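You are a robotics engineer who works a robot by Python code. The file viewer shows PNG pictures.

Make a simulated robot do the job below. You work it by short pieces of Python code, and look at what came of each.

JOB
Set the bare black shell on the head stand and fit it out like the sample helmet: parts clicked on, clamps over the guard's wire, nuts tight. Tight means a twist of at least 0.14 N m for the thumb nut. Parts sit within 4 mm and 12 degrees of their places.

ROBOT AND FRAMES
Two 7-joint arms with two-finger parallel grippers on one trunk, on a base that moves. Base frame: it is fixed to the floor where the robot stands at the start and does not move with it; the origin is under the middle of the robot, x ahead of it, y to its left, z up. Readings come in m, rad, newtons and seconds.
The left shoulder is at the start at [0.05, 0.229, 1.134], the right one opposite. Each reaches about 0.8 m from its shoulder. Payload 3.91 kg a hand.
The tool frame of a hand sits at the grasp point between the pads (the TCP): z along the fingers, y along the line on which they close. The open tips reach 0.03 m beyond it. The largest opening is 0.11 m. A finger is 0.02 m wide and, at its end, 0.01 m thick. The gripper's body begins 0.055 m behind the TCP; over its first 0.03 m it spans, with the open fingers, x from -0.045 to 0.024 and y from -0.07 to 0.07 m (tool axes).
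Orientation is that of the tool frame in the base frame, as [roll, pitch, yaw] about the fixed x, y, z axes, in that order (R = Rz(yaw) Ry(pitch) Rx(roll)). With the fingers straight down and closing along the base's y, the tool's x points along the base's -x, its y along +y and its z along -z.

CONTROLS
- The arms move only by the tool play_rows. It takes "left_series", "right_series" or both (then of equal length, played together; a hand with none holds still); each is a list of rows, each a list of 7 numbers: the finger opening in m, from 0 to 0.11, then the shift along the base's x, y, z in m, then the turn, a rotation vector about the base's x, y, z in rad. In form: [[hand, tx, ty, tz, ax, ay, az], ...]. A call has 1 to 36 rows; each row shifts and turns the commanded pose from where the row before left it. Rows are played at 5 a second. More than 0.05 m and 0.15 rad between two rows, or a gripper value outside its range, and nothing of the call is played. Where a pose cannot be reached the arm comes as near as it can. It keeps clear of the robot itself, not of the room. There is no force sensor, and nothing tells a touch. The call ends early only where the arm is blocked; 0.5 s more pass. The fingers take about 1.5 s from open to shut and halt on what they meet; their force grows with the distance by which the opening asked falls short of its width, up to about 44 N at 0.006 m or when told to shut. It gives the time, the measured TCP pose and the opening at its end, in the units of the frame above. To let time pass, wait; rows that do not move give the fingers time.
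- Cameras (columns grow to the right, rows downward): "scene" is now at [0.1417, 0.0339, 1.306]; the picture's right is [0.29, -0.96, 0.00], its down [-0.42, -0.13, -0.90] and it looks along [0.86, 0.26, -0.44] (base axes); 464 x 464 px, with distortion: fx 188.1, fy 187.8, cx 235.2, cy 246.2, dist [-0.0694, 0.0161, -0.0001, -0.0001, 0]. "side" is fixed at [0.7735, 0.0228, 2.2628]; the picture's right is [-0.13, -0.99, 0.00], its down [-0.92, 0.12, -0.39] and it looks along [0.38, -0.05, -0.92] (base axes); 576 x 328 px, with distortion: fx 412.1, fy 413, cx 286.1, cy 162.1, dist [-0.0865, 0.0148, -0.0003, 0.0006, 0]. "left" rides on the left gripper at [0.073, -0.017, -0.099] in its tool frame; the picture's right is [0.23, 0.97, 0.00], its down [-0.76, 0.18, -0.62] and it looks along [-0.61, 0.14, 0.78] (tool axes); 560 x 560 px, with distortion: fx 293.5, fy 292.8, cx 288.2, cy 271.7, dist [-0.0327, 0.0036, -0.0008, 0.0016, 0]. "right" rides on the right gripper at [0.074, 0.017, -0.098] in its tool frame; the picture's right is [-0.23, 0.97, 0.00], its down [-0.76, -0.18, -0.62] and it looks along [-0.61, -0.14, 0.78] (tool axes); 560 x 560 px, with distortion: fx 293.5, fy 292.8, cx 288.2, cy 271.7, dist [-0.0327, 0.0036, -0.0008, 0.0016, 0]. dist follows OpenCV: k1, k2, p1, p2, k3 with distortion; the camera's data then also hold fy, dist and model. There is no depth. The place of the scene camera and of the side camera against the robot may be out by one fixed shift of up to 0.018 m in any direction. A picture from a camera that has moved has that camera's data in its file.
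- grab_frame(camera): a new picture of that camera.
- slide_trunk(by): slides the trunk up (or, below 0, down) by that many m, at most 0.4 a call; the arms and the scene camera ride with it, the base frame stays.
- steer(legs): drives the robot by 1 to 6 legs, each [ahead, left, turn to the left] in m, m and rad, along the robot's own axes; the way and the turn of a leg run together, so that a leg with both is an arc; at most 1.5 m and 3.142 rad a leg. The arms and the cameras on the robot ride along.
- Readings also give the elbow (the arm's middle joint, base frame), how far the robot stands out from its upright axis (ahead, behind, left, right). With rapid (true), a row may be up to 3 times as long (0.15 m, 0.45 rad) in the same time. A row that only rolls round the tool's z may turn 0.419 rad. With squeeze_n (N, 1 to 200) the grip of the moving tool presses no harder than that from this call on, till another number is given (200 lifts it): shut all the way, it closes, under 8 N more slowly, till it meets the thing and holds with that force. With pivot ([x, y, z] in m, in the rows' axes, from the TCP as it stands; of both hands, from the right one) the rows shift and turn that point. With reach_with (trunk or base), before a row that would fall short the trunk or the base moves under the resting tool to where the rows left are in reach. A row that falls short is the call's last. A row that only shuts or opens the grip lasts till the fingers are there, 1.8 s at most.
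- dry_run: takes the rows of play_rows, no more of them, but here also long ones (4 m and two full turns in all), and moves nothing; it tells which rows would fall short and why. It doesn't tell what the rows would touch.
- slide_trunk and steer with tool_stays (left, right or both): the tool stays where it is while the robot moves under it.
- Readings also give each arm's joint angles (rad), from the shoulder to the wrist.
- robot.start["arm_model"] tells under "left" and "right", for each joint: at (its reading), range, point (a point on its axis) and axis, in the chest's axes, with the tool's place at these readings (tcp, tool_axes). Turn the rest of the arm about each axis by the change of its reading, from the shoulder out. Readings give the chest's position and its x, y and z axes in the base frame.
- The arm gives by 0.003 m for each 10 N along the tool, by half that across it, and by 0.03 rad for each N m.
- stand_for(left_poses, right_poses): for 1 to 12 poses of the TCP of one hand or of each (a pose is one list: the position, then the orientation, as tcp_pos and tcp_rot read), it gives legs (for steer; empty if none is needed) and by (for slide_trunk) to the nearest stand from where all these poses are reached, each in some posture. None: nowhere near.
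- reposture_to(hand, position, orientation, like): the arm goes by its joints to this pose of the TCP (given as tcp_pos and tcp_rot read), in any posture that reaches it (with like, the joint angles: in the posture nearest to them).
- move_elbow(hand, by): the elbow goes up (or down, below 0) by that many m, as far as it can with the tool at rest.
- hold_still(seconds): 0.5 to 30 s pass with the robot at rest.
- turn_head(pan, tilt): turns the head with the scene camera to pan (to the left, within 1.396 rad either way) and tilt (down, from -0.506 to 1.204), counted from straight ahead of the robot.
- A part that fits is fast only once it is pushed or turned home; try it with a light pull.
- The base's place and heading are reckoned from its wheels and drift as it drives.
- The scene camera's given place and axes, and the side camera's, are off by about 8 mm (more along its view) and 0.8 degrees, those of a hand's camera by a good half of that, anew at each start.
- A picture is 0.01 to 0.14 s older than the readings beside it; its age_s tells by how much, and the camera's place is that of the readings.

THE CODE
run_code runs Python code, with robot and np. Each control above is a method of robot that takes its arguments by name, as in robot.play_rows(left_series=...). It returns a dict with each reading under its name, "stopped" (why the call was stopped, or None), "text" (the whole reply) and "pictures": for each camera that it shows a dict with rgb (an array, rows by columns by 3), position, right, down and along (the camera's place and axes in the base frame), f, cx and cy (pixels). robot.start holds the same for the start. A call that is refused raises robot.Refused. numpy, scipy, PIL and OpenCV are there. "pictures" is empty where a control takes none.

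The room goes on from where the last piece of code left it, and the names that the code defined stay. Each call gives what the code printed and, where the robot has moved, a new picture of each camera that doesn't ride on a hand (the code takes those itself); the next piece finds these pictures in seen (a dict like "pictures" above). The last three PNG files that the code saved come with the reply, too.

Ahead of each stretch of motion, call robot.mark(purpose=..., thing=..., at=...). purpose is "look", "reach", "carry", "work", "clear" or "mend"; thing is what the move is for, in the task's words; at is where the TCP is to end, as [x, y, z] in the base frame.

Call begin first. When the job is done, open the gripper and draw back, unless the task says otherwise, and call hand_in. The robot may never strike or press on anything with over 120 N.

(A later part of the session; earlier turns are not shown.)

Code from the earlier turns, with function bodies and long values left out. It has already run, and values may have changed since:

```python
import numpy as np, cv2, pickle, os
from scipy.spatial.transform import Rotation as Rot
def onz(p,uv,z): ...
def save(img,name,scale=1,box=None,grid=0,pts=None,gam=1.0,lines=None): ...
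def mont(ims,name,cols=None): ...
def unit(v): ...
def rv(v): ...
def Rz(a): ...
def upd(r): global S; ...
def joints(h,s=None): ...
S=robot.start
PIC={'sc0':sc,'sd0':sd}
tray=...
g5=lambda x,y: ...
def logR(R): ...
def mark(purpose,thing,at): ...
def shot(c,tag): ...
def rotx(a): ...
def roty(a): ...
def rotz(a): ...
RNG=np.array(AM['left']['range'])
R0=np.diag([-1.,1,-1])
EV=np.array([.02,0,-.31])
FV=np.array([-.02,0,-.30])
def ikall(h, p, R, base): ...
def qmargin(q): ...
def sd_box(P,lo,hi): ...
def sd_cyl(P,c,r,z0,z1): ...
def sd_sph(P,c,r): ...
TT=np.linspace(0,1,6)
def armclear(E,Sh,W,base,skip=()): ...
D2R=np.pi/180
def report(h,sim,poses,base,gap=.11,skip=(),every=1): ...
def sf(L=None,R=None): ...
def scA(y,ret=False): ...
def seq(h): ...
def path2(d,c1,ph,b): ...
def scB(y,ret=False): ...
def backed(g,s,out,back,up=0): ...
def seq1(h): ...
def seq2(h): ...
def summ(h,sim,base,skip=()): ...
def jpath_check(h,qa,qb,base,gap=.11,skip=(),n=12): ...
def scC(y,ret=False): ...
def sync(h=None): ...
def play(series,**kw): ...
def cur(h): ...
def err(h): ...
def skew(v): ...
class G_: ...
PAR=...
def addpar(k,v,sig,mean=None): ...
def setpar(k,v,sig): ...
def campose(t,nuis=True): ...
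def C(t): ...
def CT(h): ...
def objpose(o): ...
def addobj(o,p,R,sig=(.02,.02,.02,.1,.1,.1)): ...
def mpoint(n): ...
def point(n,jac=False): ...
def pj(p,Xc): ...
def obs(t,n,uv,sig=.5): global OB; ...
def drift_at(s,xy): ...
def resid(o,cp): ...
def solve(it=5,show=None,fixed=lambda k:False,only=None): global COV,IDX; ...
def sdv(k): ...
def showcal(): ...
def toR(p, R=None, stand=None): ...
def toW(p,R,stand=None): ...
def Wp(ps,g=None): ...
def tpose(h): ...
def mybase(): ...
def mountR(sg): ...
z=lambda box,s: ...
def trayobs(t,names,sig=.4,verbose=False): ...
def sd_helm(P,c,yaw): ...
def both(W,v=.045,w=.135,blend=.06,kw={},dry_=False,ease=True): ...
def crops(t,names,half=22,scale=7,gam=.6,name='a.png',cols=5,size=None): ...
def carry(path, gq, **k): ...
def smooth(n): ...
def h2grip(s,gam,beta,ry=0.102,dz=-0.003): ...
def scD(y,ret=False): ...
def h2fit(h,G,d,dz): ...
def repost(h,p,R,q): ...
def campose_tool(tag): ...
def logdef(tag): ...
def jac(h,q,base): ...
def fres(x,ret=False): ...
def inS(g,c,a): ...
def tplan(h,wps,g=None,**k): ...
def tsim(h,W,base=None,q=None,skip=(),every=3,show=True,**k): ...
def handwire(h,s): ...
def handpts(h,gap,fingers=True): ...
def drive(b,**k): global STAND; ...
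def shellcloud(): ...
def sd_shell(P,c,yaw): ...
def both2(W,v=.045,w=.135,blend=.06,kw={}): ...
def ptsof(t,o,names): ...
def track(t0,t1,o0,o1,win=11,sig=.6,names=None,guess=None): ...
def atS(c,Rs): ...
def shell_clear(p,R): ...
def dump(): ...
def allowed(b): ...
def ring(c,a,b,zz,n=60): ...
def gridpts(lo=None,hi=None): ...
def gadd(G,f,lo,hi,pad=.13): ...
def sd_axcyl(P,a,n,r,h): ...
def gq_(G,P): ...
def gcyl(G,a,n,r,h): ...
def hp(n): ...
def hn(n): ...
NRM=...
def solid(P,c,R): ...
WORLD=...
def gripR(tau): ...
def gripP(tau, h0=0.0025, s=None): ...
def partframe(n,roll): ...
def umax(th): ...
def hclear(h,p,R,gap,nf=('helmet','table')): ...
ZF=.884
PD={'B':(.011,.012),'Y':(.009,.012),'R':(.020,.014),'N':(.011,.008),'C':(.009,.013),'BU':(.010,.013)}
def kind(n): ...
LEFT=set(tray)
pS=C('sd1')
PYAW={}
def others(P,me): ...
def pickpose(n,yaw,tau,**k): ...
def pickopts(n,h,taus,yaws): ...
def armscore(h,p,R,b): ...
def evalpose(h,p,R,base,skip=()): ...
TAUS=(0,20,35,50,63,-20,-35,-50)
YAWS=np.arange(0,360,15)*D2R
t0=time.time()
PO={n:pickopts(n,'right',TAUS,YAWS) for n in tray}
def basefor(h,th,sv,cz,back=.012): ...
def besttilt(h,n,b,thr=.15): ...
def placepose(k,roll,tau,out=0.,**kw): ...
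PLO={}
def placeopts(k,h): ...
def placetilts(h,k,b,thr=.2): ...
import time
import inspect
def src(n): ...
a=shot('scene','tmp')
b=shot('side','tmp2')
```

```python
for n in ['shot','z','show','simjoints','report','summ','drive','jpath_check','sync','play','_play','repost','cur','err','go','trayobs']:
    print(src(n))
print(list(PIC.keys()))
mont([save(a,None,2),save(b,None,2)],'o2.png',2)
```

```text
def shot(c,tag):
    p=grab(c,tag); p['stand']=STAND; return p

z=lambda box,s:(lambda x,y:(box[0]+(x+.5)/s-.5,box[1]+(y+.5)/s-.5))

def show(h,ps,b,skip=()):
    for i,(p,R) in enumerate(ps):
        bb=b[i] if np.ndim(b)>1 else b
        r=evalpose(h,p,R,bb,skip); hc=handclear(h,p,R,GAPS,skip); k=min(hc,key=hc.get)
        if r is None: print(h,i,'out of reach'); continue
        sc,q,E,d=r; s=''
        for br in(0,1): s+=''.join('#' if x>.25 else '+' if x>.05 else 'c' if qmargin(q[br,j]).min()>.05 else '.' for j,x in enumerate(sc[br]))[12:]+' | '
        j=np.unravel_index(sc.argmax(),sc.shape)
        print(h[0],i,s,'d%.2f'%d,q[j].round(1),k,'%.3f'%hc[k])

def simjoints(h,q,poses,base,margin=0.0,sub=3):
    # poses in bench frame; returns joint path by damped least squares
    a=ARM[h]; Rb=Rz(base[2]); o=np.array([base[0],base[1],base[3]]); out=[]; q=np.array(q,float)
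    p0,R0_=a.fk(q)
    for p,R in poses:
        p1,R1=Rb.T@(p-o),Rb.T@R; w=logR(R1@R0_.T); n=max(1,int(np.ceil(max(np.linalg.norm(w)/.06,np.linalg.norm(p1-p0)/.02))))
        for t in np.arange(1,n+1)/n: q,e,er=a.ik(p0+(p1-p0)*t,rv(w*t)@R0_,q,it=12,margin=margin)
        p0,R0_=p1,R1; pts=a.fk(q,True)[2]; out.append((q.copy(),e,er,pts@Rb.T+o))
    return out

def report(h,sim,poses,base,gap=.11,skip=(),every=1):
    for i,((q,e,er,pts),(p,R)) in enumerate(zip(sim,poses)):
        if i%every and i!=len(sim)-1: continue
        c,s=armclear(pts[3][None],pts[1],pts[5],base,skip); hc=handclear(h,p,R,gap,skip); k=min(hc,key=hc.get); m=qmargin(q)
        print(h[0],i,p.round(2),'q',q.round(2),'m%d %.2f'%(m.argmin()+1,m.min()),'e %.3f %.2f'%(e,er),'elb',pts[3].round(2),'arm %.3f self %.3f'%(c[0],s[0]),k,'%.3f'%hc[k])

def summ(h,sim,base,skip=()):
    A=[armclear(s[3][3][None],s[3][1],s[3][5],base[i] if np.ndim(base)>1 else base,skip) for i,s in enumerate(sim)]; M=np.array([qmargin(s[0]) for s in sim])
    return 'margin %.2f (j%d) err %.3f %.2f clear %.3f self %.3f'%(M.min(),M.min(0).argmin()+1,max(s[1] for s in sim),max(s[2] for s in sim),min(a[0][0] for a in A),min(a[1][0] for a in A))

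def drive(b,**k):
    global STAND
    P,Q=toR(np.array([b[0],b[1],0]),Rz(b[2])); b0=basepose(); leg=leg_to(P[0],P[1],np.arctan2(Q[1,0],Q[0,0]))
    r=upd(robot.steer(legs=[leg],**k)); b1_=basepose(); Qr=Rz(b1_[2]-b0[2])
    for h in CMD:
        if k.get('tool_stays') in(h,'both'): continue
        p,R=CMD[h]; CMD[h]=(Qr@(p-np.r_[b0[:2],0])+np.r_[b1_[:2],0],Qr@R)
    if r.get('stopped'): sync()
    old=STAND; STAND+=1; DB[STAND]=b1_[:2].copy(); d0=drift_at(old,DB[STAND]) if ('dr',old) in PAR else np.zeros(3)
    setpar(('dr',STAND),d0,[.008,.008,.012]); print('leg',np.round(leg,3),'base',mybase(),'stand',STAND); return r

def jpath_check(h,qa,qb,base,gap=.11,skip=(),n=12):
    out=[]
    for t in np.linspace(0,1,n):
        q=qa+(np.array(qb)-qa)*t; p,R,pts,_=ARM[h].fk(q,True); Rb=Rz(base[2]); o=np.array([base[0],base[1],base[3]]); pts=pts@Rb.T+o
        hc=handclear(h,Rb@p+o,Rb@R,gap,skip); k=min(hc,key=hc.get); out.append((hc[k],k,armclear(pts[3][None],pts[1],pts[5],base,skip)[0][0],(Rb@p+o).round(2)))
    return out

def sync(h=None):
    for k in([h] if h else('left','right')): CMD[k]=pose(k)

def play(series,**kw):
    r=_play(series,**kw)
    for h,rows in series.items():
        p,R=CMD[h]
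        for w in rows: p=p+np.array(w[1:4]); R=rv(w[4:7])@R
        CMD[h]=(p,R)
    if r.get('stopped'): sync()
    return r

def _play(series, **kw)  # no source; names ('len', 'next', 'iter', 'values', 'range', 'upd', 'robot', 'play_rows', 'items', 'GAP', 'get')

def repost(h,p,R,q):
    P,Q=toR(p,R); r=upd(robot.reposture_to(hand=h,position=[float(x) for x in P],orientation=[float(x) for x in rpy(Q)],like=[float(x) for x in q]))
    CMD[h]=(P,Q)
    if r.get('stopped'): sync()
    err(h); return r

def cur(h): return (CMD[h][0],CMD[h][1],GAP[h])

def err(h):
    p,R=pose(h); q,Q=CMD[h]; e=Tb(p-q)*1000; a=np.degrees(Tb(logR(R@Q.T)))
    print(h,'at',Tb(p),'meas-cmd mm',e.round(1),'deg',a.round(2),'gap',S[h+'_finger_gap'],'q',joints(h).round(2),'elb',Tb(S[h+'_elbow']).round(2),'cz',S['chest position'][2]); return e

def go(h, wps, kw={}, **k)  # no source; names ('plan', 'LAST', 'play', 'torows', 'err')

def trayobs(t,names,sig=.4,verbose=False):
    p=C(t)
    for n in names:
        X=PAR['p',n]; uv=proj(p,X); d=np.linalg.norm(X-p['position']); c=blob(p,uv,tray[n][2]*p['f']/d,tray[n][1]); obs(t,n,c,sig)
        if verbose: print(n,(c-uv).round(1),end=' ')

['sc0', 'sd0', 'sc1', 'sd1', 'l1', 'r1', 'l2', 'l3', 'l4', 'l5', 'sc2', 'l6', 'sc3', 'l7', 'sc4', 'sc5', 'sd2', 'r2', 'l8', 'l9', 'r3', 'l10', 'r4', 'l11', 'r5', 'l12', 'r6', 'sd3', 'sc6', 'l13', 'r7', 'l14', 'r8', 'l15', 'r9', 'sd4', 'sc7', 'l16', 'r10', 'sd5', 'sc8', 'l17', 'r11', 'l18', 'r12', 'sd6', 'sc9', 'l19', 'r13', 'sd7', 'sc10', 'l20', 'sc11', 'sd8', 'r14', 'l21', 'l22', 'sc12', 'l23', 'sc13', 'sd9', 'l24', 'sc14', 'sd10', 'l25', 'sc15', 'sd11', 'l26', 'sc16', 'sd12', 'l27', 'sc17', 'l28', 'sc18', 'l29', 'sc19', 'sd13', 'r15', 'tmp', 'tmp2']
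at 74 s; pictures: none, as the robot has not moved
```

View /workdir/runs/start0/o1.png

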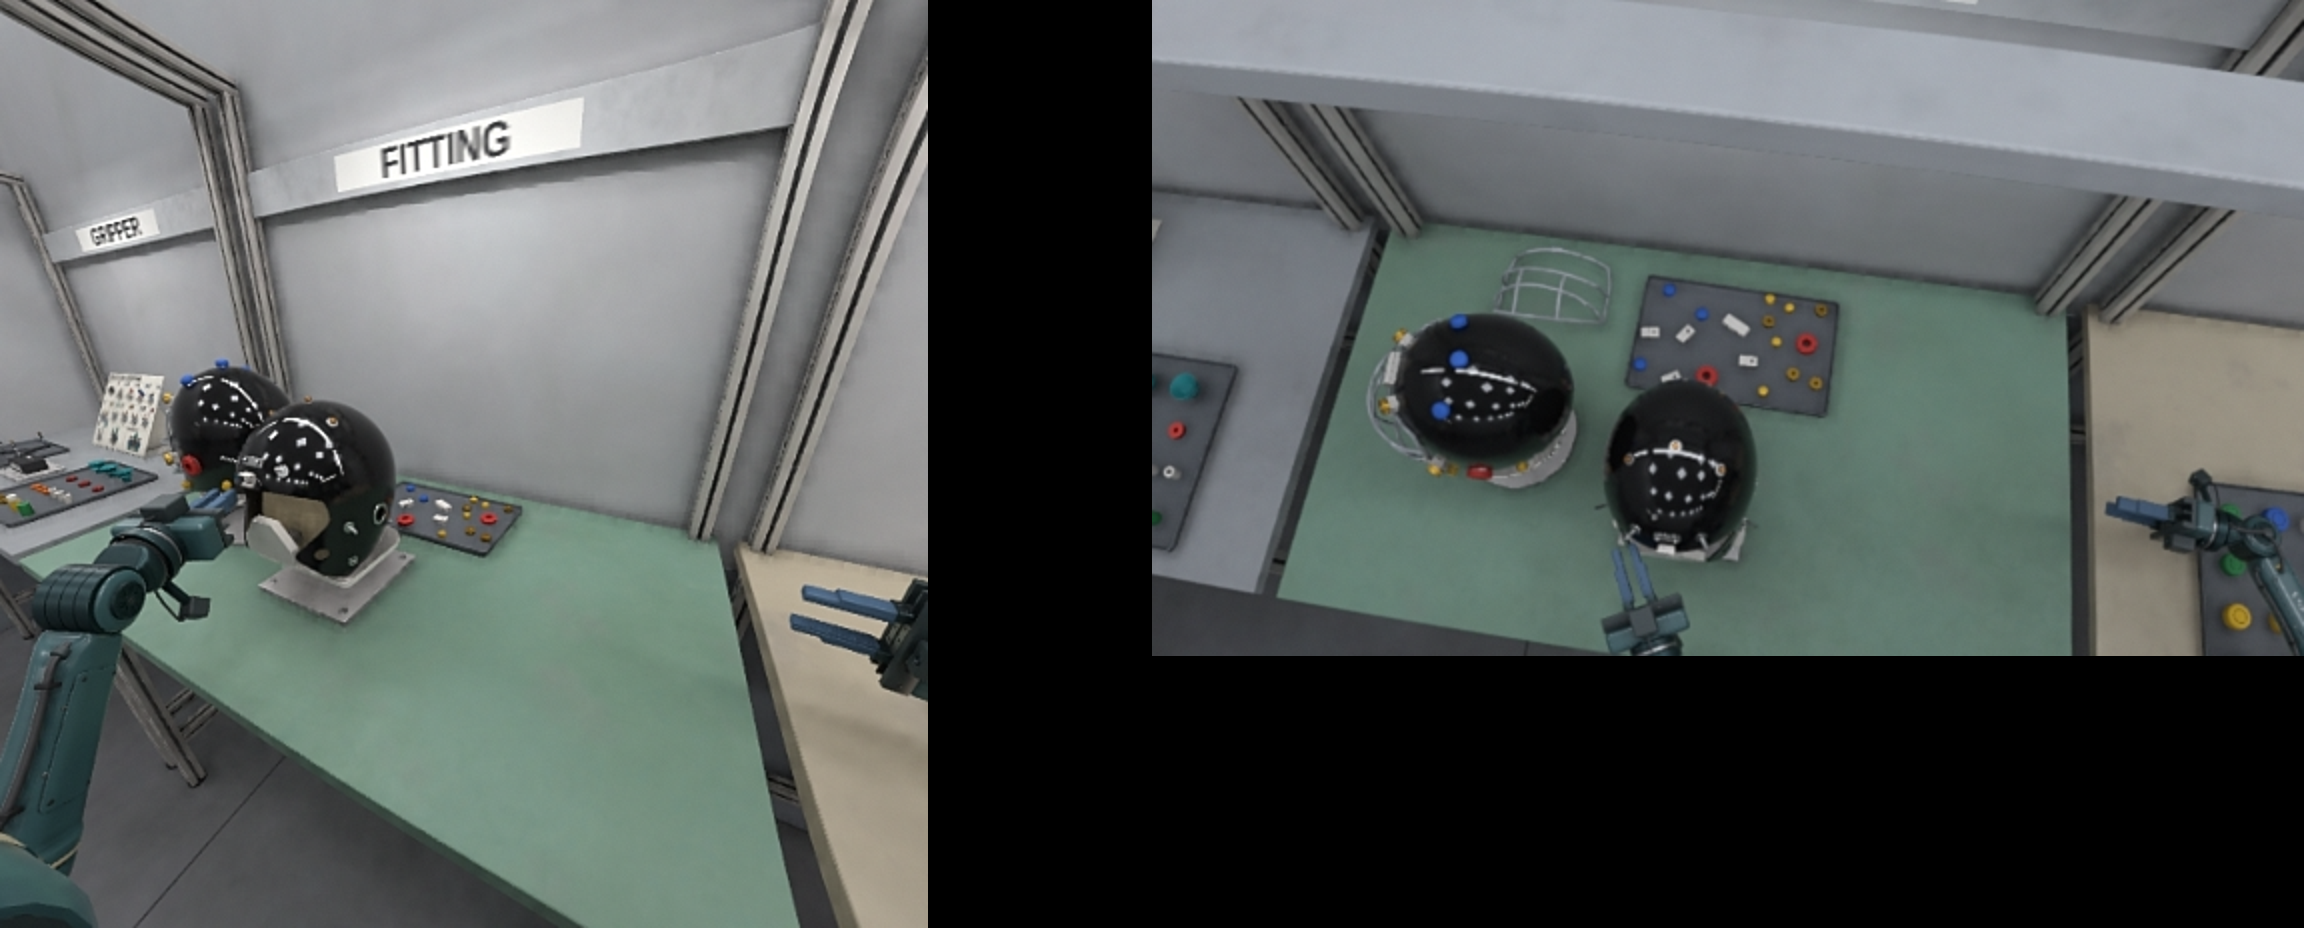

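```python
lib10=r'''
def bfk(h,q):
    sg=1 if h=='left' else -1
    R1=roty(-q[...,0]); R2=R1@rotx(sg*q[...,1]); R3=R2@rotz(sg*q[...,2]); R4=R3@roty(-q[...,3]); R5=R4@rotz(sg*q[...,4]); R6=R5@roty(-q[...,5]); R7=R6@rotz(sg*q[...,6])
    Sh=np.array([.05,.229*sg,0]); E=Sh+R3@EV; W=E+R4@FV; Rt=R7@R0; p=W+.19*Rt[...,2]; S_=E*0+Sh
    ax=np.stack([-R1[...,1],sg*R2[...,0],sg*R3[...,2],-R4[...,1],sg*R5[...,2],-R6[...,1],sg*R7[...,2]],-2)
    return p,Rt,np.stack([S_,S_,S_,E,W,W,W],-2),ax
def blog(R): return Rot.from_matrix(R.reshape(-1,3,3)).as_rotvec().reshape(R.shape[:-2]+(3,))
def bexp(w): return Rot.from_rotvec(w.reshape(-1,3)).as_matrix().reshape(w.shape[:-1]+(3,3))
bT=lambda R:np.swapaxes(R,-1,-2)
def bsim(h,q0,P,R,base,it=2):
    # P[N,T,3], R[N,T,3,3] in the bench frame; base (4,) or (N,4)
    N,T=P.shape[:2]; base=np.broadcast_to(base,(N,4)); Rb=rotz(base[:,2]); o=base[:,[0,1,3]]
    Pc=np.einsum('nij,nti->ntj',Rb,P-o[:,None]); Rc=bT(Rb)[:,None]@R; q=np.broadcast_to(q0,(N,7)).copy(); Q=np.zeros((N,T,7)); E=np.zeros((N,T)); PT=np.zeros((N,T,3,3)); I6=2e-4*np.eye(6)
    def er(t,p,Rt):
        D=Rc[:,t]@bT(Rt); return np.c_[Pc[:,t]-p,.15*np.stack([D[:,2,1]-D[:,1,2],D[:,0,2]-D[:,2,0],D[:,1,0]-D[:,0,1]],-1)]
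    p,Rt,pts,ax=bfk(h,q)
    for t in range(T):
        for k in range(it):
            e=er(t,p,Rt); J=bT(np.concatenate([np.cross(ax,p[:,None]-pts),.3*ax],-1))
            dq=(bT(J)@np.linalg.solve(J@bT(J)+I6,e[...,None]))[...,0]
            bad=((q+dq<RNG[:,0])|(q+dq>RNG[:,1]))
            if bad.any():
                i=bad.any(1); Jw=J[i]*(~bad[i])[:,None]; dq[i]=(bT(Jw)@np.linalg.solve(Jw@bT(Jw)+I6,e[i][...,None]))[...,0]
            dq*=np.minimum(1,.5/(np.abs(dq).max(1)+1e-9))[:,None]; q=np.clip(q+dq,RNG[:,0],RNG[:,1]); p,Rt,pts,ax=bfk(h,q)
        Q[:,t]=q; E[:,t]=np.linalg.norm(er(t,p,Rt),axis=1); PT[:,t]=np.einsum('nij,nkj->nki',Rb,pts[:,[0,3,4]])+o[:,None]
    return Q,E,PT
def wdist(P,skip=()):
    d=None
    for k,f in WORLD.items():
        if k in skip: continue
        v=f(P); d=v if d is None else np.minimum(d,v)
    return d
def barm(PT,base,skip=()):
    Sh,E,W=PT[...,0,None,:],PT[...,1,None,:],PT[...,2,None,:]
    P=np.concatenate([Sh+(E-Sh)*TT[3:,None],E+(W-E)*TT[1:,None]],-2); r=np.r_[[.062]*3,.058,.052,.045,.04,.045]
    base=np.broadcast_to(base,(len(PT),4)); Qb=np.einsum('nij,ntki->ntkj',rotz(base[:,2]),P-base[:,None,None,[0,1,3]])
    return (wdist(P,skip)-r).min(-1),(np.minimum(sd_box(Qb,[-.12,-.14,-.6],[.11,.14,.07]),sd_sph(Qb,[.06,0,.19],.10))-r).min(-1)
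def hsph(h,gap):
    cy=-.017 if h=='left' else .017; P=[[x,y,zz,.012] for x in(-.013,.013) for y in(-.054,-.02,.02,.054) for zz in(-.066,-.092)]+[[-.034,y,zz,.012] for y in(-.01,.01) for zz in(-.066,-.1)]
    P+=[[.078,cy,-.106,.022],[.06,cy,-.125,.022],[.07,cy,-.145,.015],[0,0,-.125,.042],[0,0,-.16,.042],[0,0,-.19,.05]]; nb=len(P)
    P+=[[x,s*(gap/2+.005),zz,.006] for s in(1,-1) for x in(-.005,.005) for zz in(.025,.005)]+[[0,s*(gap/2+.007),zz,.012] for s in(1,-1) for zz in(-.015,-.04)]
    return np.array(P),nb
def bhand(h,P,R,gap,skip=(),extra=None):
    H,nb=hsph(h,gap)
    if extra is not None: H=np.r_[H,extra]
    d=wdist(P[...,None,:]+np.einsum('...ij,kj->...ki',R,H[:,:3]),skip)-H[:,3]; return d[...,:nb].min(-1),d[...,nb:].min(-1)
def bpath(WP,WR,ns):
    P=[];R=[];seg=[]
    for i,n in enumerate(ns):
        t=np.arange(1,n+1)/n; w=blog(WR[:,i+1]@bT(WR[:,i]))
        P.append(WP[:,i,None]+(WP[:,i+1]-WP[:,i])[:,None]*t[:,None]); R.append(bexp(w[:,None]*t[:,None])@WR[:,i,None]); seg+=[i]*n
    return np.concatenate(P,1),np.concatenate(R,1),np.array(seg)
def brows(WP,WR): return np.maximum(np.linalg.norm(np.diff(WP,axis=1),axis=-1)/.045,np.linalg.norm(blog(WR[:,1:]@bT(WR[:,:-1])),axis=-1)/.135).sum(1)
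def beval(h,q0,WP,WR,ns,base,near,gap=.03,skip=(),extra=None):
    # near: indices of the waypoints that lie close to things; clearance asked grows with the distance from them
    P,R,seg=bpath(WP,WR,ns); Q,E,PT=bsim(h,q0,P,R,base); ac,sc=barm(PT,base,skip); hb,hf=bhand(h,P,R,gap,skip,extra)
    dn=np.min([np.linalg.norm(P-WP[:,i,None],axis=-1) for i in near],0) if len(near) else np.ones(P.shape[:2])
    m=qmargin(Q).min(-1); jump=np.abs(np.diff(Q,axis=1)).max((1,2))
    T={'m':m.min(1)/.3,'arm':ac.min(1)/.025,'self':(sc.min(1)+.02)/.025,'body':(hb/np.interp(dn,[.02,.12],[.008,.025])).min(1),'fing':((hf+np.interp(dn,[0,.03],[.03,0]))/np.interp(dn,[.03,.12],[.008,.025])).min(1),'err':(.012-E.max(1))/.008}
    s=np.minimum(np.min(list(T.values()),0),1.); return s,dict(T=T,Q=Q,rows=brows(WP,WR),seg=seg,PT=PT,P=P,R=R,jump=jump)
def desc(o,i): return ' '.join('%s %.2f'%(k,v[i]) for k,v in o['T'].items())+' rows %.0f q '%o['rows'][i]+str(o['Q'][i,-1].round(2))
def midpose(p0,R0_,p1,R1,t=.5): return p0+(p1-p0)*t,bexp(blog(R1@bT(R0_))*t)@R0_
def transfer(h,q0,a,b,base,pre=(),post=(),gap=.03,near=None,nv=1,N=96,it=4,seed=0,skip=(),extra=None,w=.004,verbose=False,longway=True):
    # best path  a -> pre.. -> via(s) -> post.. -> b  (poses (p,R)); returns score, waypoints, end q, text
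    rs=np.random.RandomState(seed); A=[a]+list(pre); Bq=list(post)+[b]; p0,R0_=A[-1]; p1,R1=Bq[0]; wv=logR(R1@R0_.T); an=np.linalg.norm(wv)
    ts=np.arange(1,nv+1)/(nv+1); mu=np.zeros((nv,6)); sg=np.tile([.07,.07,.07,.45,.45,.45],(nv,1)); best=None
    near=[0,len(A)+nv+len(Bq)-1] if near is None else near
    for k in range(it):
        X=mu+sg*rs.randn(N,nv,6)*rs.uniform(.2,1.3,(N,1,1)); X[0]=mu if best is None else best[4]
        if k==0 and longway and an>1.6:
            for j in range(N//2,N):
                for m,t in enumerate(ts): X[j,m,3:]=logR(rv(X[j,m,3:]*.6)@rv(wv*(an-2*np.pi)/an*t)@rv(wv*t).T)
        VP=np.stack([p0+(p1-p0)*t for t in ts])+X[...,:3]; VR=bexp(X[...,3:])@np.stack([rv(wv*t)@R0_ for t in ts])
        WP=np.concatenate([np.tile([x[0] for x in A],(N,1,1)),VP,np.tile([x[0] for x in Bq],(N,1,1))],1); WR=np.concatenate([np.tile([x[1] for x in A],(N,1,1,1)),VR,np.tile([x[1] for x in Bq],(N,1,1,1))],1)
        ln=np.maximum(np.linalg.norm(np.diff(WP,axis=1),axis=-1)/.035,np.linalg.norm(blog(WR[:,1:]@bT(WR[:,:-1])),axis=-1)/.2); ns=np.clip(np.ceil(np.percentile(ln,75,axis=0)),2,14).astype(int)
        s,o=beval(h,q0,WP,WR,ns,base,near,gap,skip,extra); f=s-w*o['rows']; od=np.argsort(-f); i=od[0]
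        best=(f[i],[(WP[i,j],WR[i,j]) for j in range(WP.shape[1])],o['Q'][i,-1],desc(o,i),X[i].copy(),s[i])
        El=X[od[:max(4,N//10)]]; El=El[np.abs(El-X[i]).max((1,2))<1.5]; mu=(El.mean(0)+X[i])/2; sg=.5*sg+.4*(El.std(0) if len(El)>2 else sg)
        if verbose: print(k,'%.2f'%best[0],best[3])
    return best[5],best[1],best[2],best[3]
'''
open('lib10.py','w').write(lib10); exec(lib10)
for h in('left','right'):
    q=joints(h); p,R,pts,ax=bfk(h,q[None]); p2,R2,pts2,ax2=ARM[h].fk(q,True); print(np.abs(p[0]-p2).max(),np.abs(R[0]-R2).max(),np.abs(ax[0]-ax2).max())
print(RNG.T); print(TAUS,np.degrees(YAWS))
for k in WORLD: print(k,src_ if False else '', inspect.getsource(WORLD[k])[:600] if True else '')
```

```text
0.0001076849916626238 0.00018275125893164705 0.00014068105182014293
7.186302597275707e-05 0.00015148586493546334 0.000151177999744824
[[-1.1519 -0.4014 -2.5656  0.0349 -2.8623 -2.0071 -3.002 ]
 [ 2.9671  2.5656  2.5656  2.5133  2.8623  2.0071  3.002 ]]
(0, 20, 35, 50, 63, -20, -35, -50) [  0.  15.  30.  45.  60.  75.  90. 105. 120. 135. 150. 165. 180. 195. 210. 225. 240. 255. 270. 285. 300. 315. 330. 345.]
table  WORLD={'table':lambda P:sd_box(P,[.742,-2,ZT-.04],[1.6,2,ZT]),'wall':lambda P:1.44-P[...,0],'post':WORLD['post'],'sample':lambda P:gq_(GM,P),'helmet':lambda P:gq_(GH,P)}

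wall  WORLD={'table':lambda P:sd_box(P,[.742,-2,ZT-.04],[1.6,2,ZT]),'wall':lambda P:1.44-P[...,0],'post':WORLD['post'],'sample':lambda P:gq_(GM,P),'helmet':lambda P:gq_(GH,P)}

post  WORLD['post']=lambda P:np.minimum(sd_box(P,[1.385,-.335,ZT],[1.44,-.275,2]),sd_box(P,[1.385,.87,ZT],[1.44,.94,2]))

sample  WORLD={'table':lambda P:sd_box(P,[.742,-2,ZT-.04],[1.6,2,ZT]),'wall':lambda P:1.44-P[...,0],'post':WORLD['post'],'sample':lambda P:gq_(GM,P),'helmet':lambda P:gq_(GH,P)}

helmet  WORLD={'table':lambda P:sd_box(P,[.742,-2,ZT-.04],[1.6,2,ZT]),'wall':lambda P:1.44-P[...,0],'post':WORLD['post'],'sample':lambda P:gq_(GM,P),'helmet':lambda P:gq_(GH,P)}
at 74 s; pictures: none, as the robot has not moved
```

```python
lib11=r'''
HC=objpose('H')[0]
def quick(h,q0,A,ends,base,gap=.03,skip=(),offs=(0,.07,.14),w=.004,extra=None):
    # A: list of poses (start..), ends: list of lists of poses (same length). one heuristic via. returns best f per end, with waypoints
    WP=[];WR=[];idx=[]; p0,R0_=A[-1]
    for i,e in enumerate(ends):
        p1,R1=e[0]; wv=logR(R1@R0_.T); an=np.linalg.norm(wv); m=(p0+p1)/2; d=m-HC; d[2]=max(d[2],0)+.03; d=unit(d)
        for wq in([wv] if an<1.9 else [wv,wv*(an-2*np.pi)/an]):
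            for o in offs:
                W=A+[(m+d*o,rv(wq/2)@R0_)]+e; WP.append([x[0] for x in W]); WR.append([x[1] for x in W]); idx.append(i)
    WP=np.array(WP);WR=np.array(WR);idx=np.array(idx)
    ln=np.maximum(np.linalg.norm(np.diff(WP,axis=1),axis=-1)/.05,np.linalg.norm(blog(WR[:,1:]@bT(WR[:,:-1])),axis=-1)/.3); ns=np.clip(np.ceil(np.percentile(ln,60,axis=0)),1,8).astype(int)
    s,o=beval(h,q0,WP,WR,ns,base,[0,WP.shape[1]-1],gap,skip,extra); f=s-w*o['rows']; out=[]
    for i in range(len(ends)):
        j=np.where(idx==i)[0]; j=j[f[j].argmax()]; out.append((f[j],s[j],o['Q'][j,-1],desc(o,j),[(WP[j,k],WR[j,k]) for k in range(WP.shape[1])]))
    return out
def bestq(h,p,R,b,qref=None):
    r=evalpose(h,p,R,b)
    if r is None: return -1,None
    sc,q=r[0].ravel(),r[1].reshape(-1,7); f=np.minimum(sc,.5)-(0 if qref is None else .03*np.abs(q-qref).sum(1)); j=f.argmax(); return sc[j],q[j]
UP=np.array([0,0,1.])
def pairs(h,n,k,b,taus=TAUS,b2=None,top=3,thr=.2):
    out=[]; gap=2*PD[kind(n)][0]
    for tau,yaw,p,R,c in pickopts(n,h,taus,YAWS):
        s,q=bestq(h,p,R,b)
        if s<thr: continue
        E=[(roll,P,Q) for t,roll,P,Q,c in placeopts(k,h) if t==tau and armscore(h,P,Q,b)>thr]
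        if not E: continue
        r=quick(h,q,[(p,R),(p+UP*.05,R)],[[(P+hn(k)*.04,Q),(P,Q)] for roll,P,Q in E],b,gap); j=int(np.argmax([x[0] for x in r]))
        out.append((r[j][0],tau,round(np.degrees(yaw)),round(np.degrees(E[j][0])),q.round(2),r[j][3]))
    out.sort(key=lambda x:-x[0]); return out[:top]
'''
open('lib11.py','w').write(lib11); exec(lib11)
b=basefor('right',60*D2R,.08,1.135); print(b)
t0=time.time()
for n,k in[('Y4','snB+'),('Y1','snB+'),('Y2','snB+'),('Y1','snF+'),('Y2','snF+'),('R1','ear+'),('R2','ear+')]:
    print(n,k,'%.0fs'%(time.time()-t0))
    for x in pairs('right',n,k,b,taus=(0,20,35,50)): print('   %.2f'%x[0],*x[1:])
```

```text
[0.4961 0.1512 1.0472 1.135 ]
Y4 snB+ 0s
   0.90 35 135 180 [ 1.67  1.4  -1.96  0.96  2.35 -1.5   1.28] m 1.00 arm 2.18 self 8.05 body 1.07 fing 1.87 err 1.48 rows 24 q [ 2.44  2.2  -2.27  1.69  2.48 -1.35 -1.42]
   0.89 50 60 240 [ 0.29  1.98 -1.04  1.85 -2.17 -0.12  0.8 ] m 0.96 arm 2.43 self 8.07 body 1.41 fing 2.08 err 1.49 rows 18 q [ 0.1   2.14 -1.3   2.22 -1.63 -1.16  2.21]
   0.86 50 45 210 [ 1.71  1.93 -2.    1.98  0.88 -0.53 -2.46] m 0.93 arm 3.00 self 7.79 body 1.57 fing 2.26 err 1.49 rows 19 q [ 1.79  2.24 -1.93  2.06  2.52 -0.7  -1.82]
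Y1 snB+ 2s
   0.54 50 330 225 [ 1.24  1.06 -1.36  0.93  0.6  -1.36 -1.54] m 0.61 arm 0.65 self 7.31 body 2.41 fing 1.53 err 1.49 rows 17 q [ 1.8   2.33 -2.02  2.16  2.65 -0.47 -2.18]
   0.38 50 345 165 [ 0.8   1.13 -0.73  1.15  0.41 -1.27 -1.81] m 0.45 arm 1.47 self 8.21 body 3.23 fing 1.42 err 1.30 rows 18 q [-0.34  0.98  0.78  1.6   2.18 -1.71 -1.  ]
   0.35 50 30 180 [ 0.18  1.04  0.25  1.24 -2.33  0.9   0.13] m 0.50 arm 0.78 self 7.29 body 0.57 fing 1.86 err 0.47 rows 31 q [-0.48  2.42 -0.93  1.77 -2.19 -1.43 -2.7 ]
Y2 snB+ 4s
   0.59 50 315 210 [ 1.25  1.03 -1.37  0.84  0.63 -1.51 -1.41] m 0.66 arm 0.72 self 7.92 body 2.74 fing 1.39 err 1.49 rows 17 q [ 1.68  2.21 -1.89  2.06  2.64 -0.66 -1.92]
   0.49 50 330 225 [ 0.95  1.17 -0.98  1.13  0.48 -1.43 -1.57] m 0.56 arm 1.53 self 7.35 body 2.41 fing 1.34 err 1.47 rows 17 q [ 1.78  2.32 -2.02  2.16  2.68 -0.46 -2.2 ]
   0.20 50 30 195 [-0.13  1.72 -0.41  1.34  1.26 -0.27 -2.43] m 0.28 arm 5.17 self 8.49 body 3.90 fing 1.43 err 1.47 rows 19 q [ 1.5   2.09 -1.75  1.93  2.74 -0.86 -1.79]
Y1 snF+ 6s
   0.60 50 345 120 [ 0.8   1.13 -0.73  1.15  0.41 -1.27 -1.81] m 0.86 arm 0.91 self 7.89 body 0.71 fing 2.55 err 1.37 rows 28 q [-0.05  2.3  -1.16  2.19 -2.38 -1.17 -1.72]
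   0.53 35 345 120 [ 0.84  0.98 -0.37  0.93  0.43 -1.39 -2.18] m 0.74 arm 0.64 self 7.65 body 0.66 fing 1.78 err 0.80 rows 28 q [-0.44  2.34 -1.13  2.29 -1.99 -1.47 -2.15]
   0.42 35 330 120 [ 1.46  1.04 -1.64  0.74  1.04 -1.27 -1.74] m 0.55 arm 0.72 self 7.76 body 0.54 fing 2.55 err 1.39 rows 29 q [ 0.88  2.22 -1.76  2.29 -2.64 -0.82 -1.53]
Y2 snF+ 7s
   0.54 20 0 90 [ 1.21  1.24 -1.13  0.84  1.22 -1.28 -2.49] m 0.63 arm 0.85 self 8.20 body 0.84 fing 0.96 err 1.36 rows 24 q [ 1.1   2.11 -2.15  2.28 -2.37 -1.   -1.47]
   0.40 35 330 120 [ 0.92  1.1  -0.67  0.97  0.58 -1.48 -1.85] m 0.74 arm 0.71 self 8.02 body 0.51 fing 2.77 err 1.33 rows 29 q [-0.15  2.26 -1.25  2.29 -2.1  -1.28 -2.05]
   0.34 50 315 135 [ 1.25  1.03 -1.37  0.84  0.63 -1.51 -1.41] m 0.42 arm 0.72 self 7.04 body 3.08 fing 2.55 err 1.49 rows 19 q [ 1.39  2.3  -1.74  2.31  2.64 -0.79 -0.61]
R1 ear+ 8s
   0.67 50 75 165 [ 0.87  1.6  -1.21  1.58  2.13 -0.44  2.45] m 0.78 arm 2.56 self 7.67 body 1.05 fing 1.44 err 1.45 rows 25 q [ 1.75  2.21 -1.56  2.15  2.27 -1.17 -0.6 ]
   0.66 20 90 300 [ 0.71  1.18 -0.47  1.29 -1.73  1.46 -0.62] m 0.73 arm 1.25 self 7.68 body 1.03 fing 1.37 err 0.96 rows 16 q [ 1.39  2.24 -2.24  2.3   1.03  1.   -2.  ]
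   0.41 35 120 165 [ 0.96  1.19 -0.81  0.94  1.89 -1.48  1.73] m 0.49 arm 3.26 self 7.17 body 2.60 fing 2.61 err 1.47 rows 22 q [ 1.55  2.32 -1.63  2.17  2.63 -0.89 -1.03]
R2 ear+ 10s
   0.91 50 30 150 [ 1.77  1.89 -2.02  1.68  0.96 -0.54 -2.46] m 1.12 arm 4.53 self 8.05 body 3.13 fing 2.30 err 1.49 rows 23 q [ 1.92  2.13 -1.71  2.    2.37 -1.35 -0.51]
   0.76 20 345 135 [ 0.4   1.42 -0.34  1.32  1.11 -1.44 -2.02] m 0.92 arm 1.54 self 7.94 body 1.34 fing 3.39 err 0.88 rows 30 q [-0.04  2.29 -1.23  2.05 -2.19 -1.46 -2.03]
   0.71 20 330 105 [ 1.1   1.44 -1.14  1.26  1.18 -1.45 -1.73] m 0.82 arm 1.01 self 8.49 body 0.86 fing 3.39 err 1.42 rows 29 q [ 0.79  2.08 -1.6   1.95 -2.59 -1.28 -1.19]
at 74 s; pictures: none, as the robot has not moved
```

```python
print({k:v for k,v in robot.start.items() if k not in('pictures','text','arm_model')}.keys())
t0=time.time(); RES={}
for th in(30,45,60,75):
  for sv in(-.06,0.0,.06):
    b=basefor('right',th*D2R,sv,1.135); row=[]
    for n,k in[('Y3','snB+'),('Y2','snF+'),('Y1','snF+'),('R2','ear+')]:
        r=pairs('right',n,k,b,taus=(20,35,50),top=1); RES[th,sv,n,k]=r; row.append('%.2f t%d'%(r[0][0],r[0][1]) if r else '  -   ')
    print(th,sv,b.round(2),row,'%.0fs'%(time.time()-t0))
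```

```text
dict_keys(['stopped', 'clock', 'left_tcp_pos', 'left_tcp_rot', 'left_finger_gap', 'left_joint angles', 'left_elbow', 'right_tcp_pos', 'right_tcp_rot', 'right_finger_gap', 'right_joint angles', 'right_elbow', 'trunk travel left (down, up)', 'robot x, y, heading', 'stands out', 'chest position', 'chest axes', 'head pan, tilt'])
30 -0.06 [0.52 0.11 0.52 1.14] ['0.93 t50', '0.18 t50', '0.23 t50', '0.92 t50'] 5s
30 0.0 [0.52 0.17 0.52 1.14] ['0.92 t50', '0.44 t50', '0.44 t50', '0.94 t35'] 12s
30 0.06 [0.52 0.23 0.52 1.14] ['0.85 t50', '0.69 t35', '0.52 t50', '0.93 t20'] 21s
45 -0.06 [0.5  0.07 0.79 1.14] ['0.93 t50', '0.72 t50', '0.29 t50', '0.92 t50'] 28s
45 0.0 [0.5  0.13 0.79 1.14] ['0.92 t50', '0.67 t35', '0.52 t35', '0.93 t35'] 34s
45 0.06 [0.5  0.19 0.79 1.14] ['0.77 t35', '0.68 t35', '0.82 t35', '0.94 t35'] 40s
60 -0.06 [0.5  0.01 1.05 1.14] ['0.75 t50', '0.75 t35', '0.64 t35', '0.93 t35'] 45s
60 0.0 [0.5  0.07 1.05 1.14] ['0.91 t50', '0.75 t35', '0.75 t35', '0.93 t35'] 51s
60 0.06 [0.5  0.13 1.05 1.14] ['0.93 t50', '0.63 t20', '0.79 t35', '0.91 t50'] 59s
75 -0.06 [ 0.51 -0.05  1.31  1.14] ['0.92 t50', '0.58 t35', '0.65 t35', '0.90 t50'] 67s
75 0.0 [0.51 0.01 1.31 1.14] ['0.92 t50', '0.56 t35', '0.60 t50', '0.90 t35'] 75s
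75 0.06 [0.51 0.07 1.31 1.14] ['0.92 t50', '0.92 t50', '0.12 t35', '0.93 t35'] 84s
at 74 s; pictures: none, as the robot has not moved
```

```python
print(S['trunk travel left (down, up)'])
for th,sv in[(50,.04),(60,.03)]:
    b=basefor('right',th*D2R,sv,1.135); print(th,sv,b)
    for n,k in[('Y2','snB+'),('Y1','snB+'),('Y2','snF+'),('Y1','snF+'),('R1','ear+'),('BU','bump'),('B2','vS+'),('B3','v0'),('B1','vS-')]:
        print(n,k)
        for x in pairs('right',n,k,b,taus=(20,35,50,63),top=3): print('   %.2f'%x[0],*x[1:])
```

```text
1 -0.93 -2.42] m 1.10 arm 0.50 self 7.93 body 3.89 fing 1.25 err 1.49 rows 19 q [-0.01  0.92  0.48  1.71  1.98 -1.55 -1.06]
Y1 snB+
   0.69 50 60 225 [ 1.61  0.53  2.22  0.66 -1.19 -1.1   1.48] m 0.76 arm 1.24 self 5.65 body 0.93 fing 2.03 err 1.45 rows 19 q [ 2.23  0.36  2.33  2.13 -1.3  -1.73  2.66]
   0.66 63 345 225 [ 1.21  0.9  -1.41  1.03  0.29 -1.2  -1.51] m 0.80 arm 0.73 self 7.80 body 1.23 fing 1.60 err 1.26 rows 17 q [ 1.17  1.94 -1.54  2.27  2.26 -0.05 -1.58]
   0.49 35 15 180 [ 1.05  0.91 -0.7   0.87 -2.34  1.12  0.44] m 0.77 arm 0.56 self 7.83 body 1.07 fing 0.97 err 1.49 rows 19 q [-0.13  0.93  0.45  1.63 -0.88  1.41  1.87]
Y2 snF+
   0.60 50 15 135 [ 0.61  1.09 -0.46  1.29  0.61 -0.93 -2.42] m 0.70 arm 2.50 self 7.75 body 1.29 fing 1.02 err 0.86 rows 26 q [-0.04  2.29 -0.8   2.27 -2.42 -0.77 -1.68]
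   0.36 35 15 90 [ 1.48  1.16 -1.66  1.05  1.26 -0.89 -2.49] m 0.45 arm 0.69 self 8.59 body 0.61 fing 0.95 err 1.41 rows 22 q [ 1.19  1.82 -1.94  2.1  -2.68 -0.96 -1.07]
   0.36 63 345 135 [ 1.12  1.03 -1.33  1.21  0.27 -1.24 -1.49] m 0.44 arm 0.96 self 8.23 body 1.46 fing 2.83 err 1.47 rows 22 q [ 0.94  1.87 -1.2   2.17  2.6  -0.87 -0.42]
Y1 snF+
   0.67 35 345 120 [ 1.14  0.68 -0.56  0.66  0.31 -1.31 -2.23] m 0.78 arm 1.05 self 7.05 body 1.13 fing 2.57 err 1.14 rows 28 q [-0.14  2.16 -0.9   2.27 -2.14 -1.   -1.89]
   0.52 35 0 120 [ 1.03  0.76 -0.46  0.82  0.43 -1.26 -2.49] m 0.78 arm 2.11 self 7.31 body 1.40 fing 2.58 err 0.63 rows 26 q [ 0.21  2.04 -1.1   2.27 -2.34 -0.83 -1.72]
   0.43 50 345 120 [ 1.32  0.89 -1.45  0.93  0.61 -1.16 -1.71] m 0.52 arm 1.38 self 7.79 body 1.51 fing 0.75 err 1.26 rows 23 q [ 1.81  1.96 -2.08  2.15  2.66 -0.89 -0.44]
R1 ear+
   0.90 50 75 165 [ 1.61  1.29 -1.94  1.46  2.14 -0.44  2.49] m 1.24 arm 2.56 self 8.80 body 1.05 fing 1.44 err 1.47 rows 25 q [ 1.93  1.9  -1.75  2.1   2.2  -1.12 -0.51]
   0.71 63 90 180 [ 0.47  0.99 -0.25  1.22  1.93 -0.99  2.01] m 0.81 arm 1.62 self 8.16 body 2.34 fing 1.29 err 1.48 rows 25 q [-0.17  1.13  0.72  2.24  1.67 -1.62 -0.21]
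   0.65 35 120 180 [ 1.12  0.79 -0.65  0.69  1.53 -1.62  1.69] m 0.74 arm 2.48 self 7.45 body 0.94 fing 1.71 err 1.33 rows 23 q [ 1.33  2.07 -1.48  2.26  2.58 -0.57 -1.16]
BU bump
   -2.26 63 64 135 [ 0.49  0.93 -0.13  1.11  1.59 -0.76  2.33] m 0.61 arm 1.93 self 7.09 body 1.17 fing -2.20 err 1.30 rows 16 q [ 1.34  0.94 -0.5   2.29  1.66 -1.76  2.55]
   -2.28 35 64 150 [ 0.92  0.53  0.37  0.9   0.45 -1.5   2.34] m 0.02 arm 1.54 self 4.32 body 0.66 fing -2.21 err 1.43 rows 17 q [ 1.99  0.78 -1.24  2.2   1.68 -1.93  2.64]
   -2.28 50 64 150 [ 1.14  1.19 -1.26  1.06  1.97 -0.64  2.48] m 0.57 arm 3.66 self 6.16 body 0.95 fing -2.22 err 1.50 rows 17 q [ 1.87  0.91 -1.09  2.17  1.79 -1.8   2.49]
B2 vS+
   0.95 63 60 45 [ 0.72  0.85 -0.38  0.99  1.46 -0.65  2.47] m 1.32 arm 1.33 self 7.58 body 3.55 fing 1.18 err 1.48 rows 13 q [ 0.15  0.98  0.55  1.97  2.35 -1.22  2.  ]
   0.95 35 45 30 [ 1.2   0.82 -0.97  0.8  -1.97  1.01 -0.01] m 1.10 arm 1.62 self 7.51 body 3.29 fing 1.17 err 1.48 rows 14 q [ 1.2   1.89 -0.8   2.18 -0.65  0.75 -0.92]
   0.94 50 45 45 [ 0.79  0.76 -0.34  1.08 -2.32  0.91 -0.04] m 1.63 arm 1.48 self 7.19 body 3.22 fing 1.19 err 1.48 rows 14 q [ 0.34  0.95  0.54  2.02 -1.06  1.41 -0.88]
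B3 v0
   0.95 63 90 105 [ 1.12  0.88 -1.2   0.91 -0.75  0.73 -1.28] m 2.18 arm 1.86 self 7.55 body 1.06 fing 1.08 err 1.41 rows 13 q [ 1.81  1.41 -1.24  1.86 -0.9   1.09 -0.43]
   0.49 50 90 105 [ 1.33  0.85 -1.46  0.89  2.22 -0.8   2.12] m 0.54 arm 1.02 self 6.86 body 1.10 fing 1.09 err 1.42 rows 13 q [ 2.05  1.28 -1.42  1.77  2.16 -1.31  2.81]
   0.15 63 75 135 [ 1.15  0.99 -1.37  1.21  2.08 -0.33  2.39] m 0.92 arm 0.31 self 6.85 body 0.20 fing 1.08 err 1.15 rows 12 q [ 1.65  1.16 -1.09  1.44  2.51 -1.54  2.22]
B1 vS-
60 0.03 [0.4961 0.1012 1.0472 1.135 ]
Y2 snB+
   0.91 50 30 225 [ 1.5   1.5  -1.83  1.31  1.1  -0.47 -2.43] m 0.98 arm 3.65 self 7.83 body 2.41 fing 1.47 err 1.48 rows 18 q [ 1.86  2.18 -2.1   2.18  2.53 -0.31 -2.04]
   0.89 63 345 210 [ 0.78  1.14 -0.89  1.27  0.18 -1.31 -1.54] m 1.05 arm 0.96 self 8.51 body 1.46 fing 2.06 err 1.47 rows 17 q [ 1.09  2.06 -1.42  2.2   2.47 -0.3  -1.55]
   0.86 50 75 225 [ 1.61  0.85  2.34  0.54 -1.39 -1.3   1.33] m 0.94 arm 3.13 self 6.41 body 2.15 fing 1.55 err 1.49 rows 20 q [ 2.39  0.54  2.25  2.18 -1.33 -1.61  2.59]
Y1 snB+
   0.83 50 345 240 [ 0.93  0.98 -0.75  1.    0.31 -1.3  -1.85] m 0.90 arm 1.51 self 8.03 body 1.41 fing 0.95 err 1.43 rows 17 q [ 0.78  1.99 -1.57  2.24  1.51  0.7  -1.04]
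   0.77 63 345 210 [ 1.24  1.07 -1.52  1.09  0.38 -1.23 -1.41] m 1.06 arm 0.84 self 8.36 body 1.23 fing 1.72 err 1.47 rows 17 q [ 1.38  2.06 -1.6   2.2   2.14 -0.41 -1.27]
   0.77 50 30 225 [ 1.48  1.38 -1.8   1.19  1.14 -0.48 -2.45] m 0.84 arm 3.65 self 7.89 body 2.41 fing 1.09 err 1.49 rows 18 q [ 1.83  2.17 -2.09  2.18  2.59 -0.3  -2.09]
Y2 snF+
   0.80 35 15 105 [ 0.88  1.3  -0.85  1.13  1.04 -1.04 -2.48] m 0.90 arm 1.53 self 8.65 body 0.95 fing 0.98 err 1.33 rows 24 q [ 0.7   2.   -1.6   2.23 -2.42 -0.89 -1.5 ]
   0.58 20 0 90 [ 1.05  0.99 -0.52  0.72  0.74 -1.43 -2.57] m 0.67 arm 0.98 self 8.14 body 0.86 fing 2.83 err 0.88 rows 24 q [ 1.28  2.01 -2.19  2.31 -2.26 -0.83 -1.54]
   0.55 50 30 120 [ 1.5   1.5  -1.83  1.31  1.1  -0.47 -2.43] m 0.66 arm 4.50 self 7.89 body 4.01 fing 2.77 err 1.49 rows 27 q [ 1.71  2.12 -2.    2.2   2.66 -0.82 -0.44]
Y1 snF+
   0.82 35 60 105 [ 1.69  0.69  2.28  0.57 -1.68 -1.05  1.78] m 0.90 arm 1.69 self 7.00 body 1.64 fing 2.75 err 1.38 rows 20 q [ 2.55  0.85  2.29  2.23 -1.9  -1.5  -1.93]
   0.60 50 345 120 [ 0.93  0.98 -0.75  1.    0.31 -1.3  -1.85] m 0.94 arm 0.91 self 8.01 body 0.71 fing 2.55 err 1.37 rows 28 q [-0.04  2.23 -0.98  2.2  -2.34 -1.   -1.64]
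   0.53 63 345 135 [ 1.24  1.07 -1.52  1.09  0.38 -1.23 -1.41] m 0.62 arm 0.84 self 8.36 body 1.23 fing 2.85 err 1.47 rows 22 q [ 1.31  2.01 -1.53  2.22  2.5  -0.86 -0.3 ]
R1 ear+
   0.67 35 120 165 [ 1.06  1.04 -0.8   0.81  1.77 -1.51  1.76] m 0.76 arm 3.31 self 7.80 body 1.42 fing 1.70 err 1.48 rows 22 q [ 1.5   2.18 -1.61  2.2   2.59 -0.72 -0.94]
   0.54 20 90 180 [ 0.87  1.03 -0.53  1.17 -1.85  1.51 -0.6 ] m 0.64 arm 1.29 self 6.27 body 1.03 fing 1.74 err 1.21 rows 25 q [-0.92  0.68  1.09  2.28 -0.98  0.79  2.19]
   0.52 20 105 150 [ 1.04  1.05 -0.79  1.04  1.47 -1.49  2.23] m 0.60 arm 2.19 self 7.31 body 1.28 fing 2.63 err 1.40 rows 22 q [ 1.99  2.28 -2.02  2.15  2.63 -0.81 -0.87]
BU bump
   -2.22 35 64 135 [ 0.74  0.73  0.32  1.    0.67 -1.47  2.49] m 0.02 arm 1.95 self 5.02 body 0.53 fing -2.16 err -0.24 rows 16 q [ 2.26  0.93 -1.54  2.3   1.62 -1.78  2.93]
   -2.26 63 64 135 [ 0.19  1.05  0.08  1.2   1.63 -0.67  2.41] m 0.70 arm 2.42 self 7.56 body 1.17 fing -2.20 err 1.49 rows 16 q [-0.19  1.93  0.81  2.3   1.93 -1.13  2.47]
   -2.28 50 64 150 [ 1.46  1.38 -1.78  1.15  2.22 -0.48  2.45] m 0.89 arm 4.95 self 6.92 body 0.95 fing -2.22 err 1.49 rows 17 q [ 2.12  1.04 -1.4   2.16  1.82 -1.71  2.53]
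B2 vS+
   0.94 50 45 45 [ 0.64  0.93 -0.27  1.14 -2.3   0.87  0.09] m 1.45 arm 1.40 self 7.90 body 3.22 fing 1.19 err 1.43 rows 14 q [ 0.11  0.98  0.81  2.08 -1.09  1.37 -0.84]
   0.94 35 45 45 [ 0.93  0.85 -0.36  0.89 -2.32  1.17 -0.04] m 1.21 arm 1.49 self 7.61 body 3.34 fing 1.21 err 1.47 rows 14 q [ 0.35  1.04  0.69  2.11 -1.28  1.59 -0.62]
   0.86 50 60 60 [ 0.68  0.84 -0.03  0.99 -2.1   1.   -0.49] m 0.92 arm 1.55 self 7.57 body 3.89 fing 1.27 err 1.47 rows 14 q [ 0.48  0.9   0.61  1.92 -1.1   1.7  -0.96]
B3 v0
   0.95 63 90 120 [ 0.88  1.01 -0.85  0.98  2.18 -0.73  1.99] m 1.28 arm 2.01 self 7.68 body 1.25 fing 1.05 err 1.31 rows 13 q [ 1.39  1.43 -0.78  1.71  2.32 -1.3   2.52]
   0.53 50 90 120 [ 1.26  1.03 -1.38  0.96  2.17 -0.76  2.19] m 0.58 arm 1.33 self 6.92 body 1.22 fing 1.07 err 1.09 rows 13 q [ 1.92  1.34 -1.26  1.64  2.23 -1.48  2.61]
   0.15 63 75 135 [ 1.01  1.14 -1.21  1.26  1.94 -0.3   2.55] m 0.92 arm 0.31 self 7.69 body 0.20 fing 1.08 err 1.35 rows 12 q [ 1.52  1.3  -0.92  1.49  2.45 -1.52  2.3 ]
B1 vS-
at 74 s; pictures: none, as the robot has not moved
```

```python
lib12=r'''
PKC={}
def pickset(h,n,b,taus,yaws=None,thr=.2):
    key=(h,n,tuple(np.round(b,3)),taus,len(LEFT),None if yaws is None else len(yaws))
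    if key not in PKC: PKC[key]=[(t,y,p,R) for t,y,p,R,c in pickopts(n,h,taus,YAWS if yaws is None else yaws) if armscore(h,p,R,b)>thr]
    return PKC[key]
def placeset(h,k,b,thr=.2):
    key=(h,k,tuple(np.round(b,3)))
    if key not in PKC: PKC[key]=[(t,r,p,R) for t,r,p,R,c in placeopts(k,h) if armscore(h,p,R,b)>thr]
    return PKC[key]
def beam(h,states,n,k,b,taus=(20,35,50),b2=None,K=8,Kp=5,w=.003,skip0=()):
    # state: dict(q,A (start poses),f (cost),log)
    out=[]; gap=2*PD[kind(n)][0]; b2=b if b2 is None else b2; PL=placeset(h,k,b2); PK=[x for x in pickset(h,n,b,taus) if any(y[0]==x[0] for y in PL)]
    if not PK: return []
    for s in states:
        r=quick(h,s['q'],s['A'],[[(p+UP*.05,R),(p,R)] for t,y,p,R in PK],b,gap+.012,skip0,w=w)
        for i in np.argsort([-x[0] for x in r])[:Kp]:
            t,y,p,R=PK[i]; E=[x for x in PL if x[0]==t]
            if r[i][1]<0: continue
            A=[(p,R),(p+UP*.05,R)]
            if b2 is not b:
                D=Rz(b2[2]-b[2]); mv=lambda x:(D@(x[0]-b[[0,1,3]])+b2[[0,1,3]],D@x[1]); A=[mv(x) for x in A]
            r2=quick(h,r[i][2],A,[[(P+hn(k)*.04,Q),(P,Q)] for _,_,P,Q in E],b2,gap,w=w)
            for j in np.argsort([-x[0] for x in r2])[:2]:
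                P,Q=E[j][2:]; out.append(dict(q=r2[j][2],A=[(P,Q),(P+hn(k)*.04,Q)],f=s['f']+r[i][0]+r2[j][0]-2,log=s['log']+[(n,k,t,round(np.degrees(y)),round(np.degrees(E[j][1])),r[i][3],r2[j][3])]))
    out.sort(key=lambda s:-s['f']); keep=[]
    for s in out:
        if all(np.abs(s['q']-x['q']).max()>.35 for x in keep): keep.append(s)
        if len(keep)>=K: break
    return keep
def plog(s):
    print('f %.2f'%s['f'])
    for l in s['log']: print('  ',*l[:5],'\n      ',l[5],'\n      ',l[6])
def moved(x,b,b2):
    D=Rz(b2[2]-b[2]); return D@(x[0]-b[[0,1,3]])+b2[[0,1,3]],D@x[1]
'''
open('lib12.py','w').write(lib12); exec(lib12)
bR=basefor('right',60*D2R,.03,1.135); b0=mybase(); t0=time.time()
a0=moved(tpose('right'),b0,bR); print(a0[0])
s0=[dict(q=joints('right'),A=[a0],f=0,log=[])]
s1=sorted(beam('right',s0,'Y2','snB+',bR,skip0=('helmet','sample'),Kp=12)+beam('right',s0,'Y1','snB+',bR,skip0=('helmet','sample'),Kp=12),key=lambda s:-s['f'])[:10]
s2=[]
for s in s1: s2+=beam('right',[s],'Y1' if s['log'][0][0]=='Y2' else 'Y2','snF+',bR)
s2=sorted(s2,key=lambda s:-s['f'])[:10]
s3=beam('right',s2,'R1','ear+',bR)
print(time.time()-t0)
for s in s3[:3]: plog(s)
```

```text
[0.975  0.4367 1.02  ]
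11.296789407730103
f -0.54
   Y2 snB+ 50 75 210 
       m 1.69 arm 3.41 self 8.51 body 3.01 fing 2.71 err 1.47 rows 13 q [ 1.01  1.27 -1.07  0.54 -0.76  1.05 -1.33] 
       m 1.45 arm 3.41 self 8.70 body 2.66 fing 1.64 err 1.49 rows 21 q [ 0.94  2.03 -1.46  2.08  0.33  0.47  0.56]
   Y1 snF+ 50 45 120 
       m 1.71 arm 4.46 self 8.70 body 3.08 fing 1.32 err 1.49 rows 19 q [ 0.55  1.29 -0.51  1.06 -1.68  0.63 -0.17] 
       m 0.94 arm 4.50 self 8.36 body 3.61 fing 2.07 err 1.39 rows 28 q [ 0.68  2.06 -1.36  2.2   0.28  0.77  1.98]
   R1 ear+ 50 90 150 
       m 0.94 arm 3.77 self 8.36 body 2.23 fing 1.63 err 1.49 rows 32 q [ 0.85  1.38 -1.02  1.31 -0.93  0.75 -1.01] 
       m 1.32 arm 3.88 self 8.28 body 1.90 fing 1.99 err 1.49 rows 28 q [ 0.81  2.09 -1.08  2.01 -0.24  0.95  2.19]
f -0.78
   Y2 snB+ 35 30 180 
       m 3.02 arm 4.77 self 8.57 body 3.76 fing 2.67 err 1.50 rows 14 q [ 1.25  1.39 -1.38  1.1  -1.74  0.84  0.3 ] 
       m 1.95 arm 3.23 self 9.13 body 1.07 fing 1.24 err 1.49 rows 20 q [ 1.11  1.8  -1.59  1.7   0.12  1.05  1.12]
   Y1 snF+ 50 345 120 
       m 1.17 arm 1.62 self 8.29 body 1.07 fing 1.33 err 1.50 rows 19 q [ 1.28  1.07 -1.43  1.   -2.51  1.2   1.49] 
       m 0.68 arm 1.56 self 8.30 body 1.51 fing 0.75 err 1.49 rows 23 q [ 1.19  2.05 -1.68  2.2  -0.08  0.75  2.33]
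   R1 ear+ 50 90 165 
       m 0.94 arm 3.77 self 8.30 body 2.23 fing 1.63 err 1.48 rows 32 q [ 1.32  1.41 -1.6   1.31 -0.75  0.69 -1.09] 
       m 1.18 arm 3.88 self 8.16 body 1.93 fing 2.02 err 1.49 rows 26 q [ 1.27  2.09 -1.3   2.16 -0.71  0.88  2.47]
f -0.88
   Y2 snB+ 50 45 210 
       m 3.30 arm 4.46 self 8.57 body 3.55 fing 2.66 err 1.49 rows 14 q [ 1.03  1.51 -1.33  1.18 -1.32  0.42 -0.2 ] 
       m 1.45 arm 4.58 self 8.64 body 3.19 fing 1.56 err 1.49 rows 19 q [ 1.28  2.03 -1.67  2.08 -0.06  0.45  0.9 ]
   Y1 snF+ 50 15 120 
       m 1.32 arm 3.45 self 8.64 body 3.29 fing 1.26 err 1.49 rows 18 q [ 0.73  1.25 -0.75  1.22 -2.47  0.86  0.94] 
       m 0.89 arm 3.30 self 8.37 body 3.16 fing 2.04 err 1.42 rows 26 q [ 0.77  2.05 -1.41  2.2   0.22  0.76  2.04]
   R1 ear+ 35 105 150 
       m 0.67 arm 3.68 self 8.37 body 1.50 fing 0.71 err 1.49 rows 32 q [ 1.06  1.2  -1.    1.07 -1.24  1.22 -1.06] 
       m 0.97 arm 3.73 self 8.06 body 2.47 fing 1.84 err 1.49 rows 29 q [ 0.78  2.16 -1.26  2.09  0.18  0.83  1.73]
at 74 s; pictures: none, as the robot has not moved
```

```python
mark('look','tray of parts',toR(tpose('right')[0]))
r=upd(robot.turn_head(pan=-0.72,tilt=0.45)); a=shot('scene','sc20'); save(a,'sc20.png',2)
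print(S['clock'])
```

```text
75.2
at 75 s; pictures: scene, side, sc20.png
```

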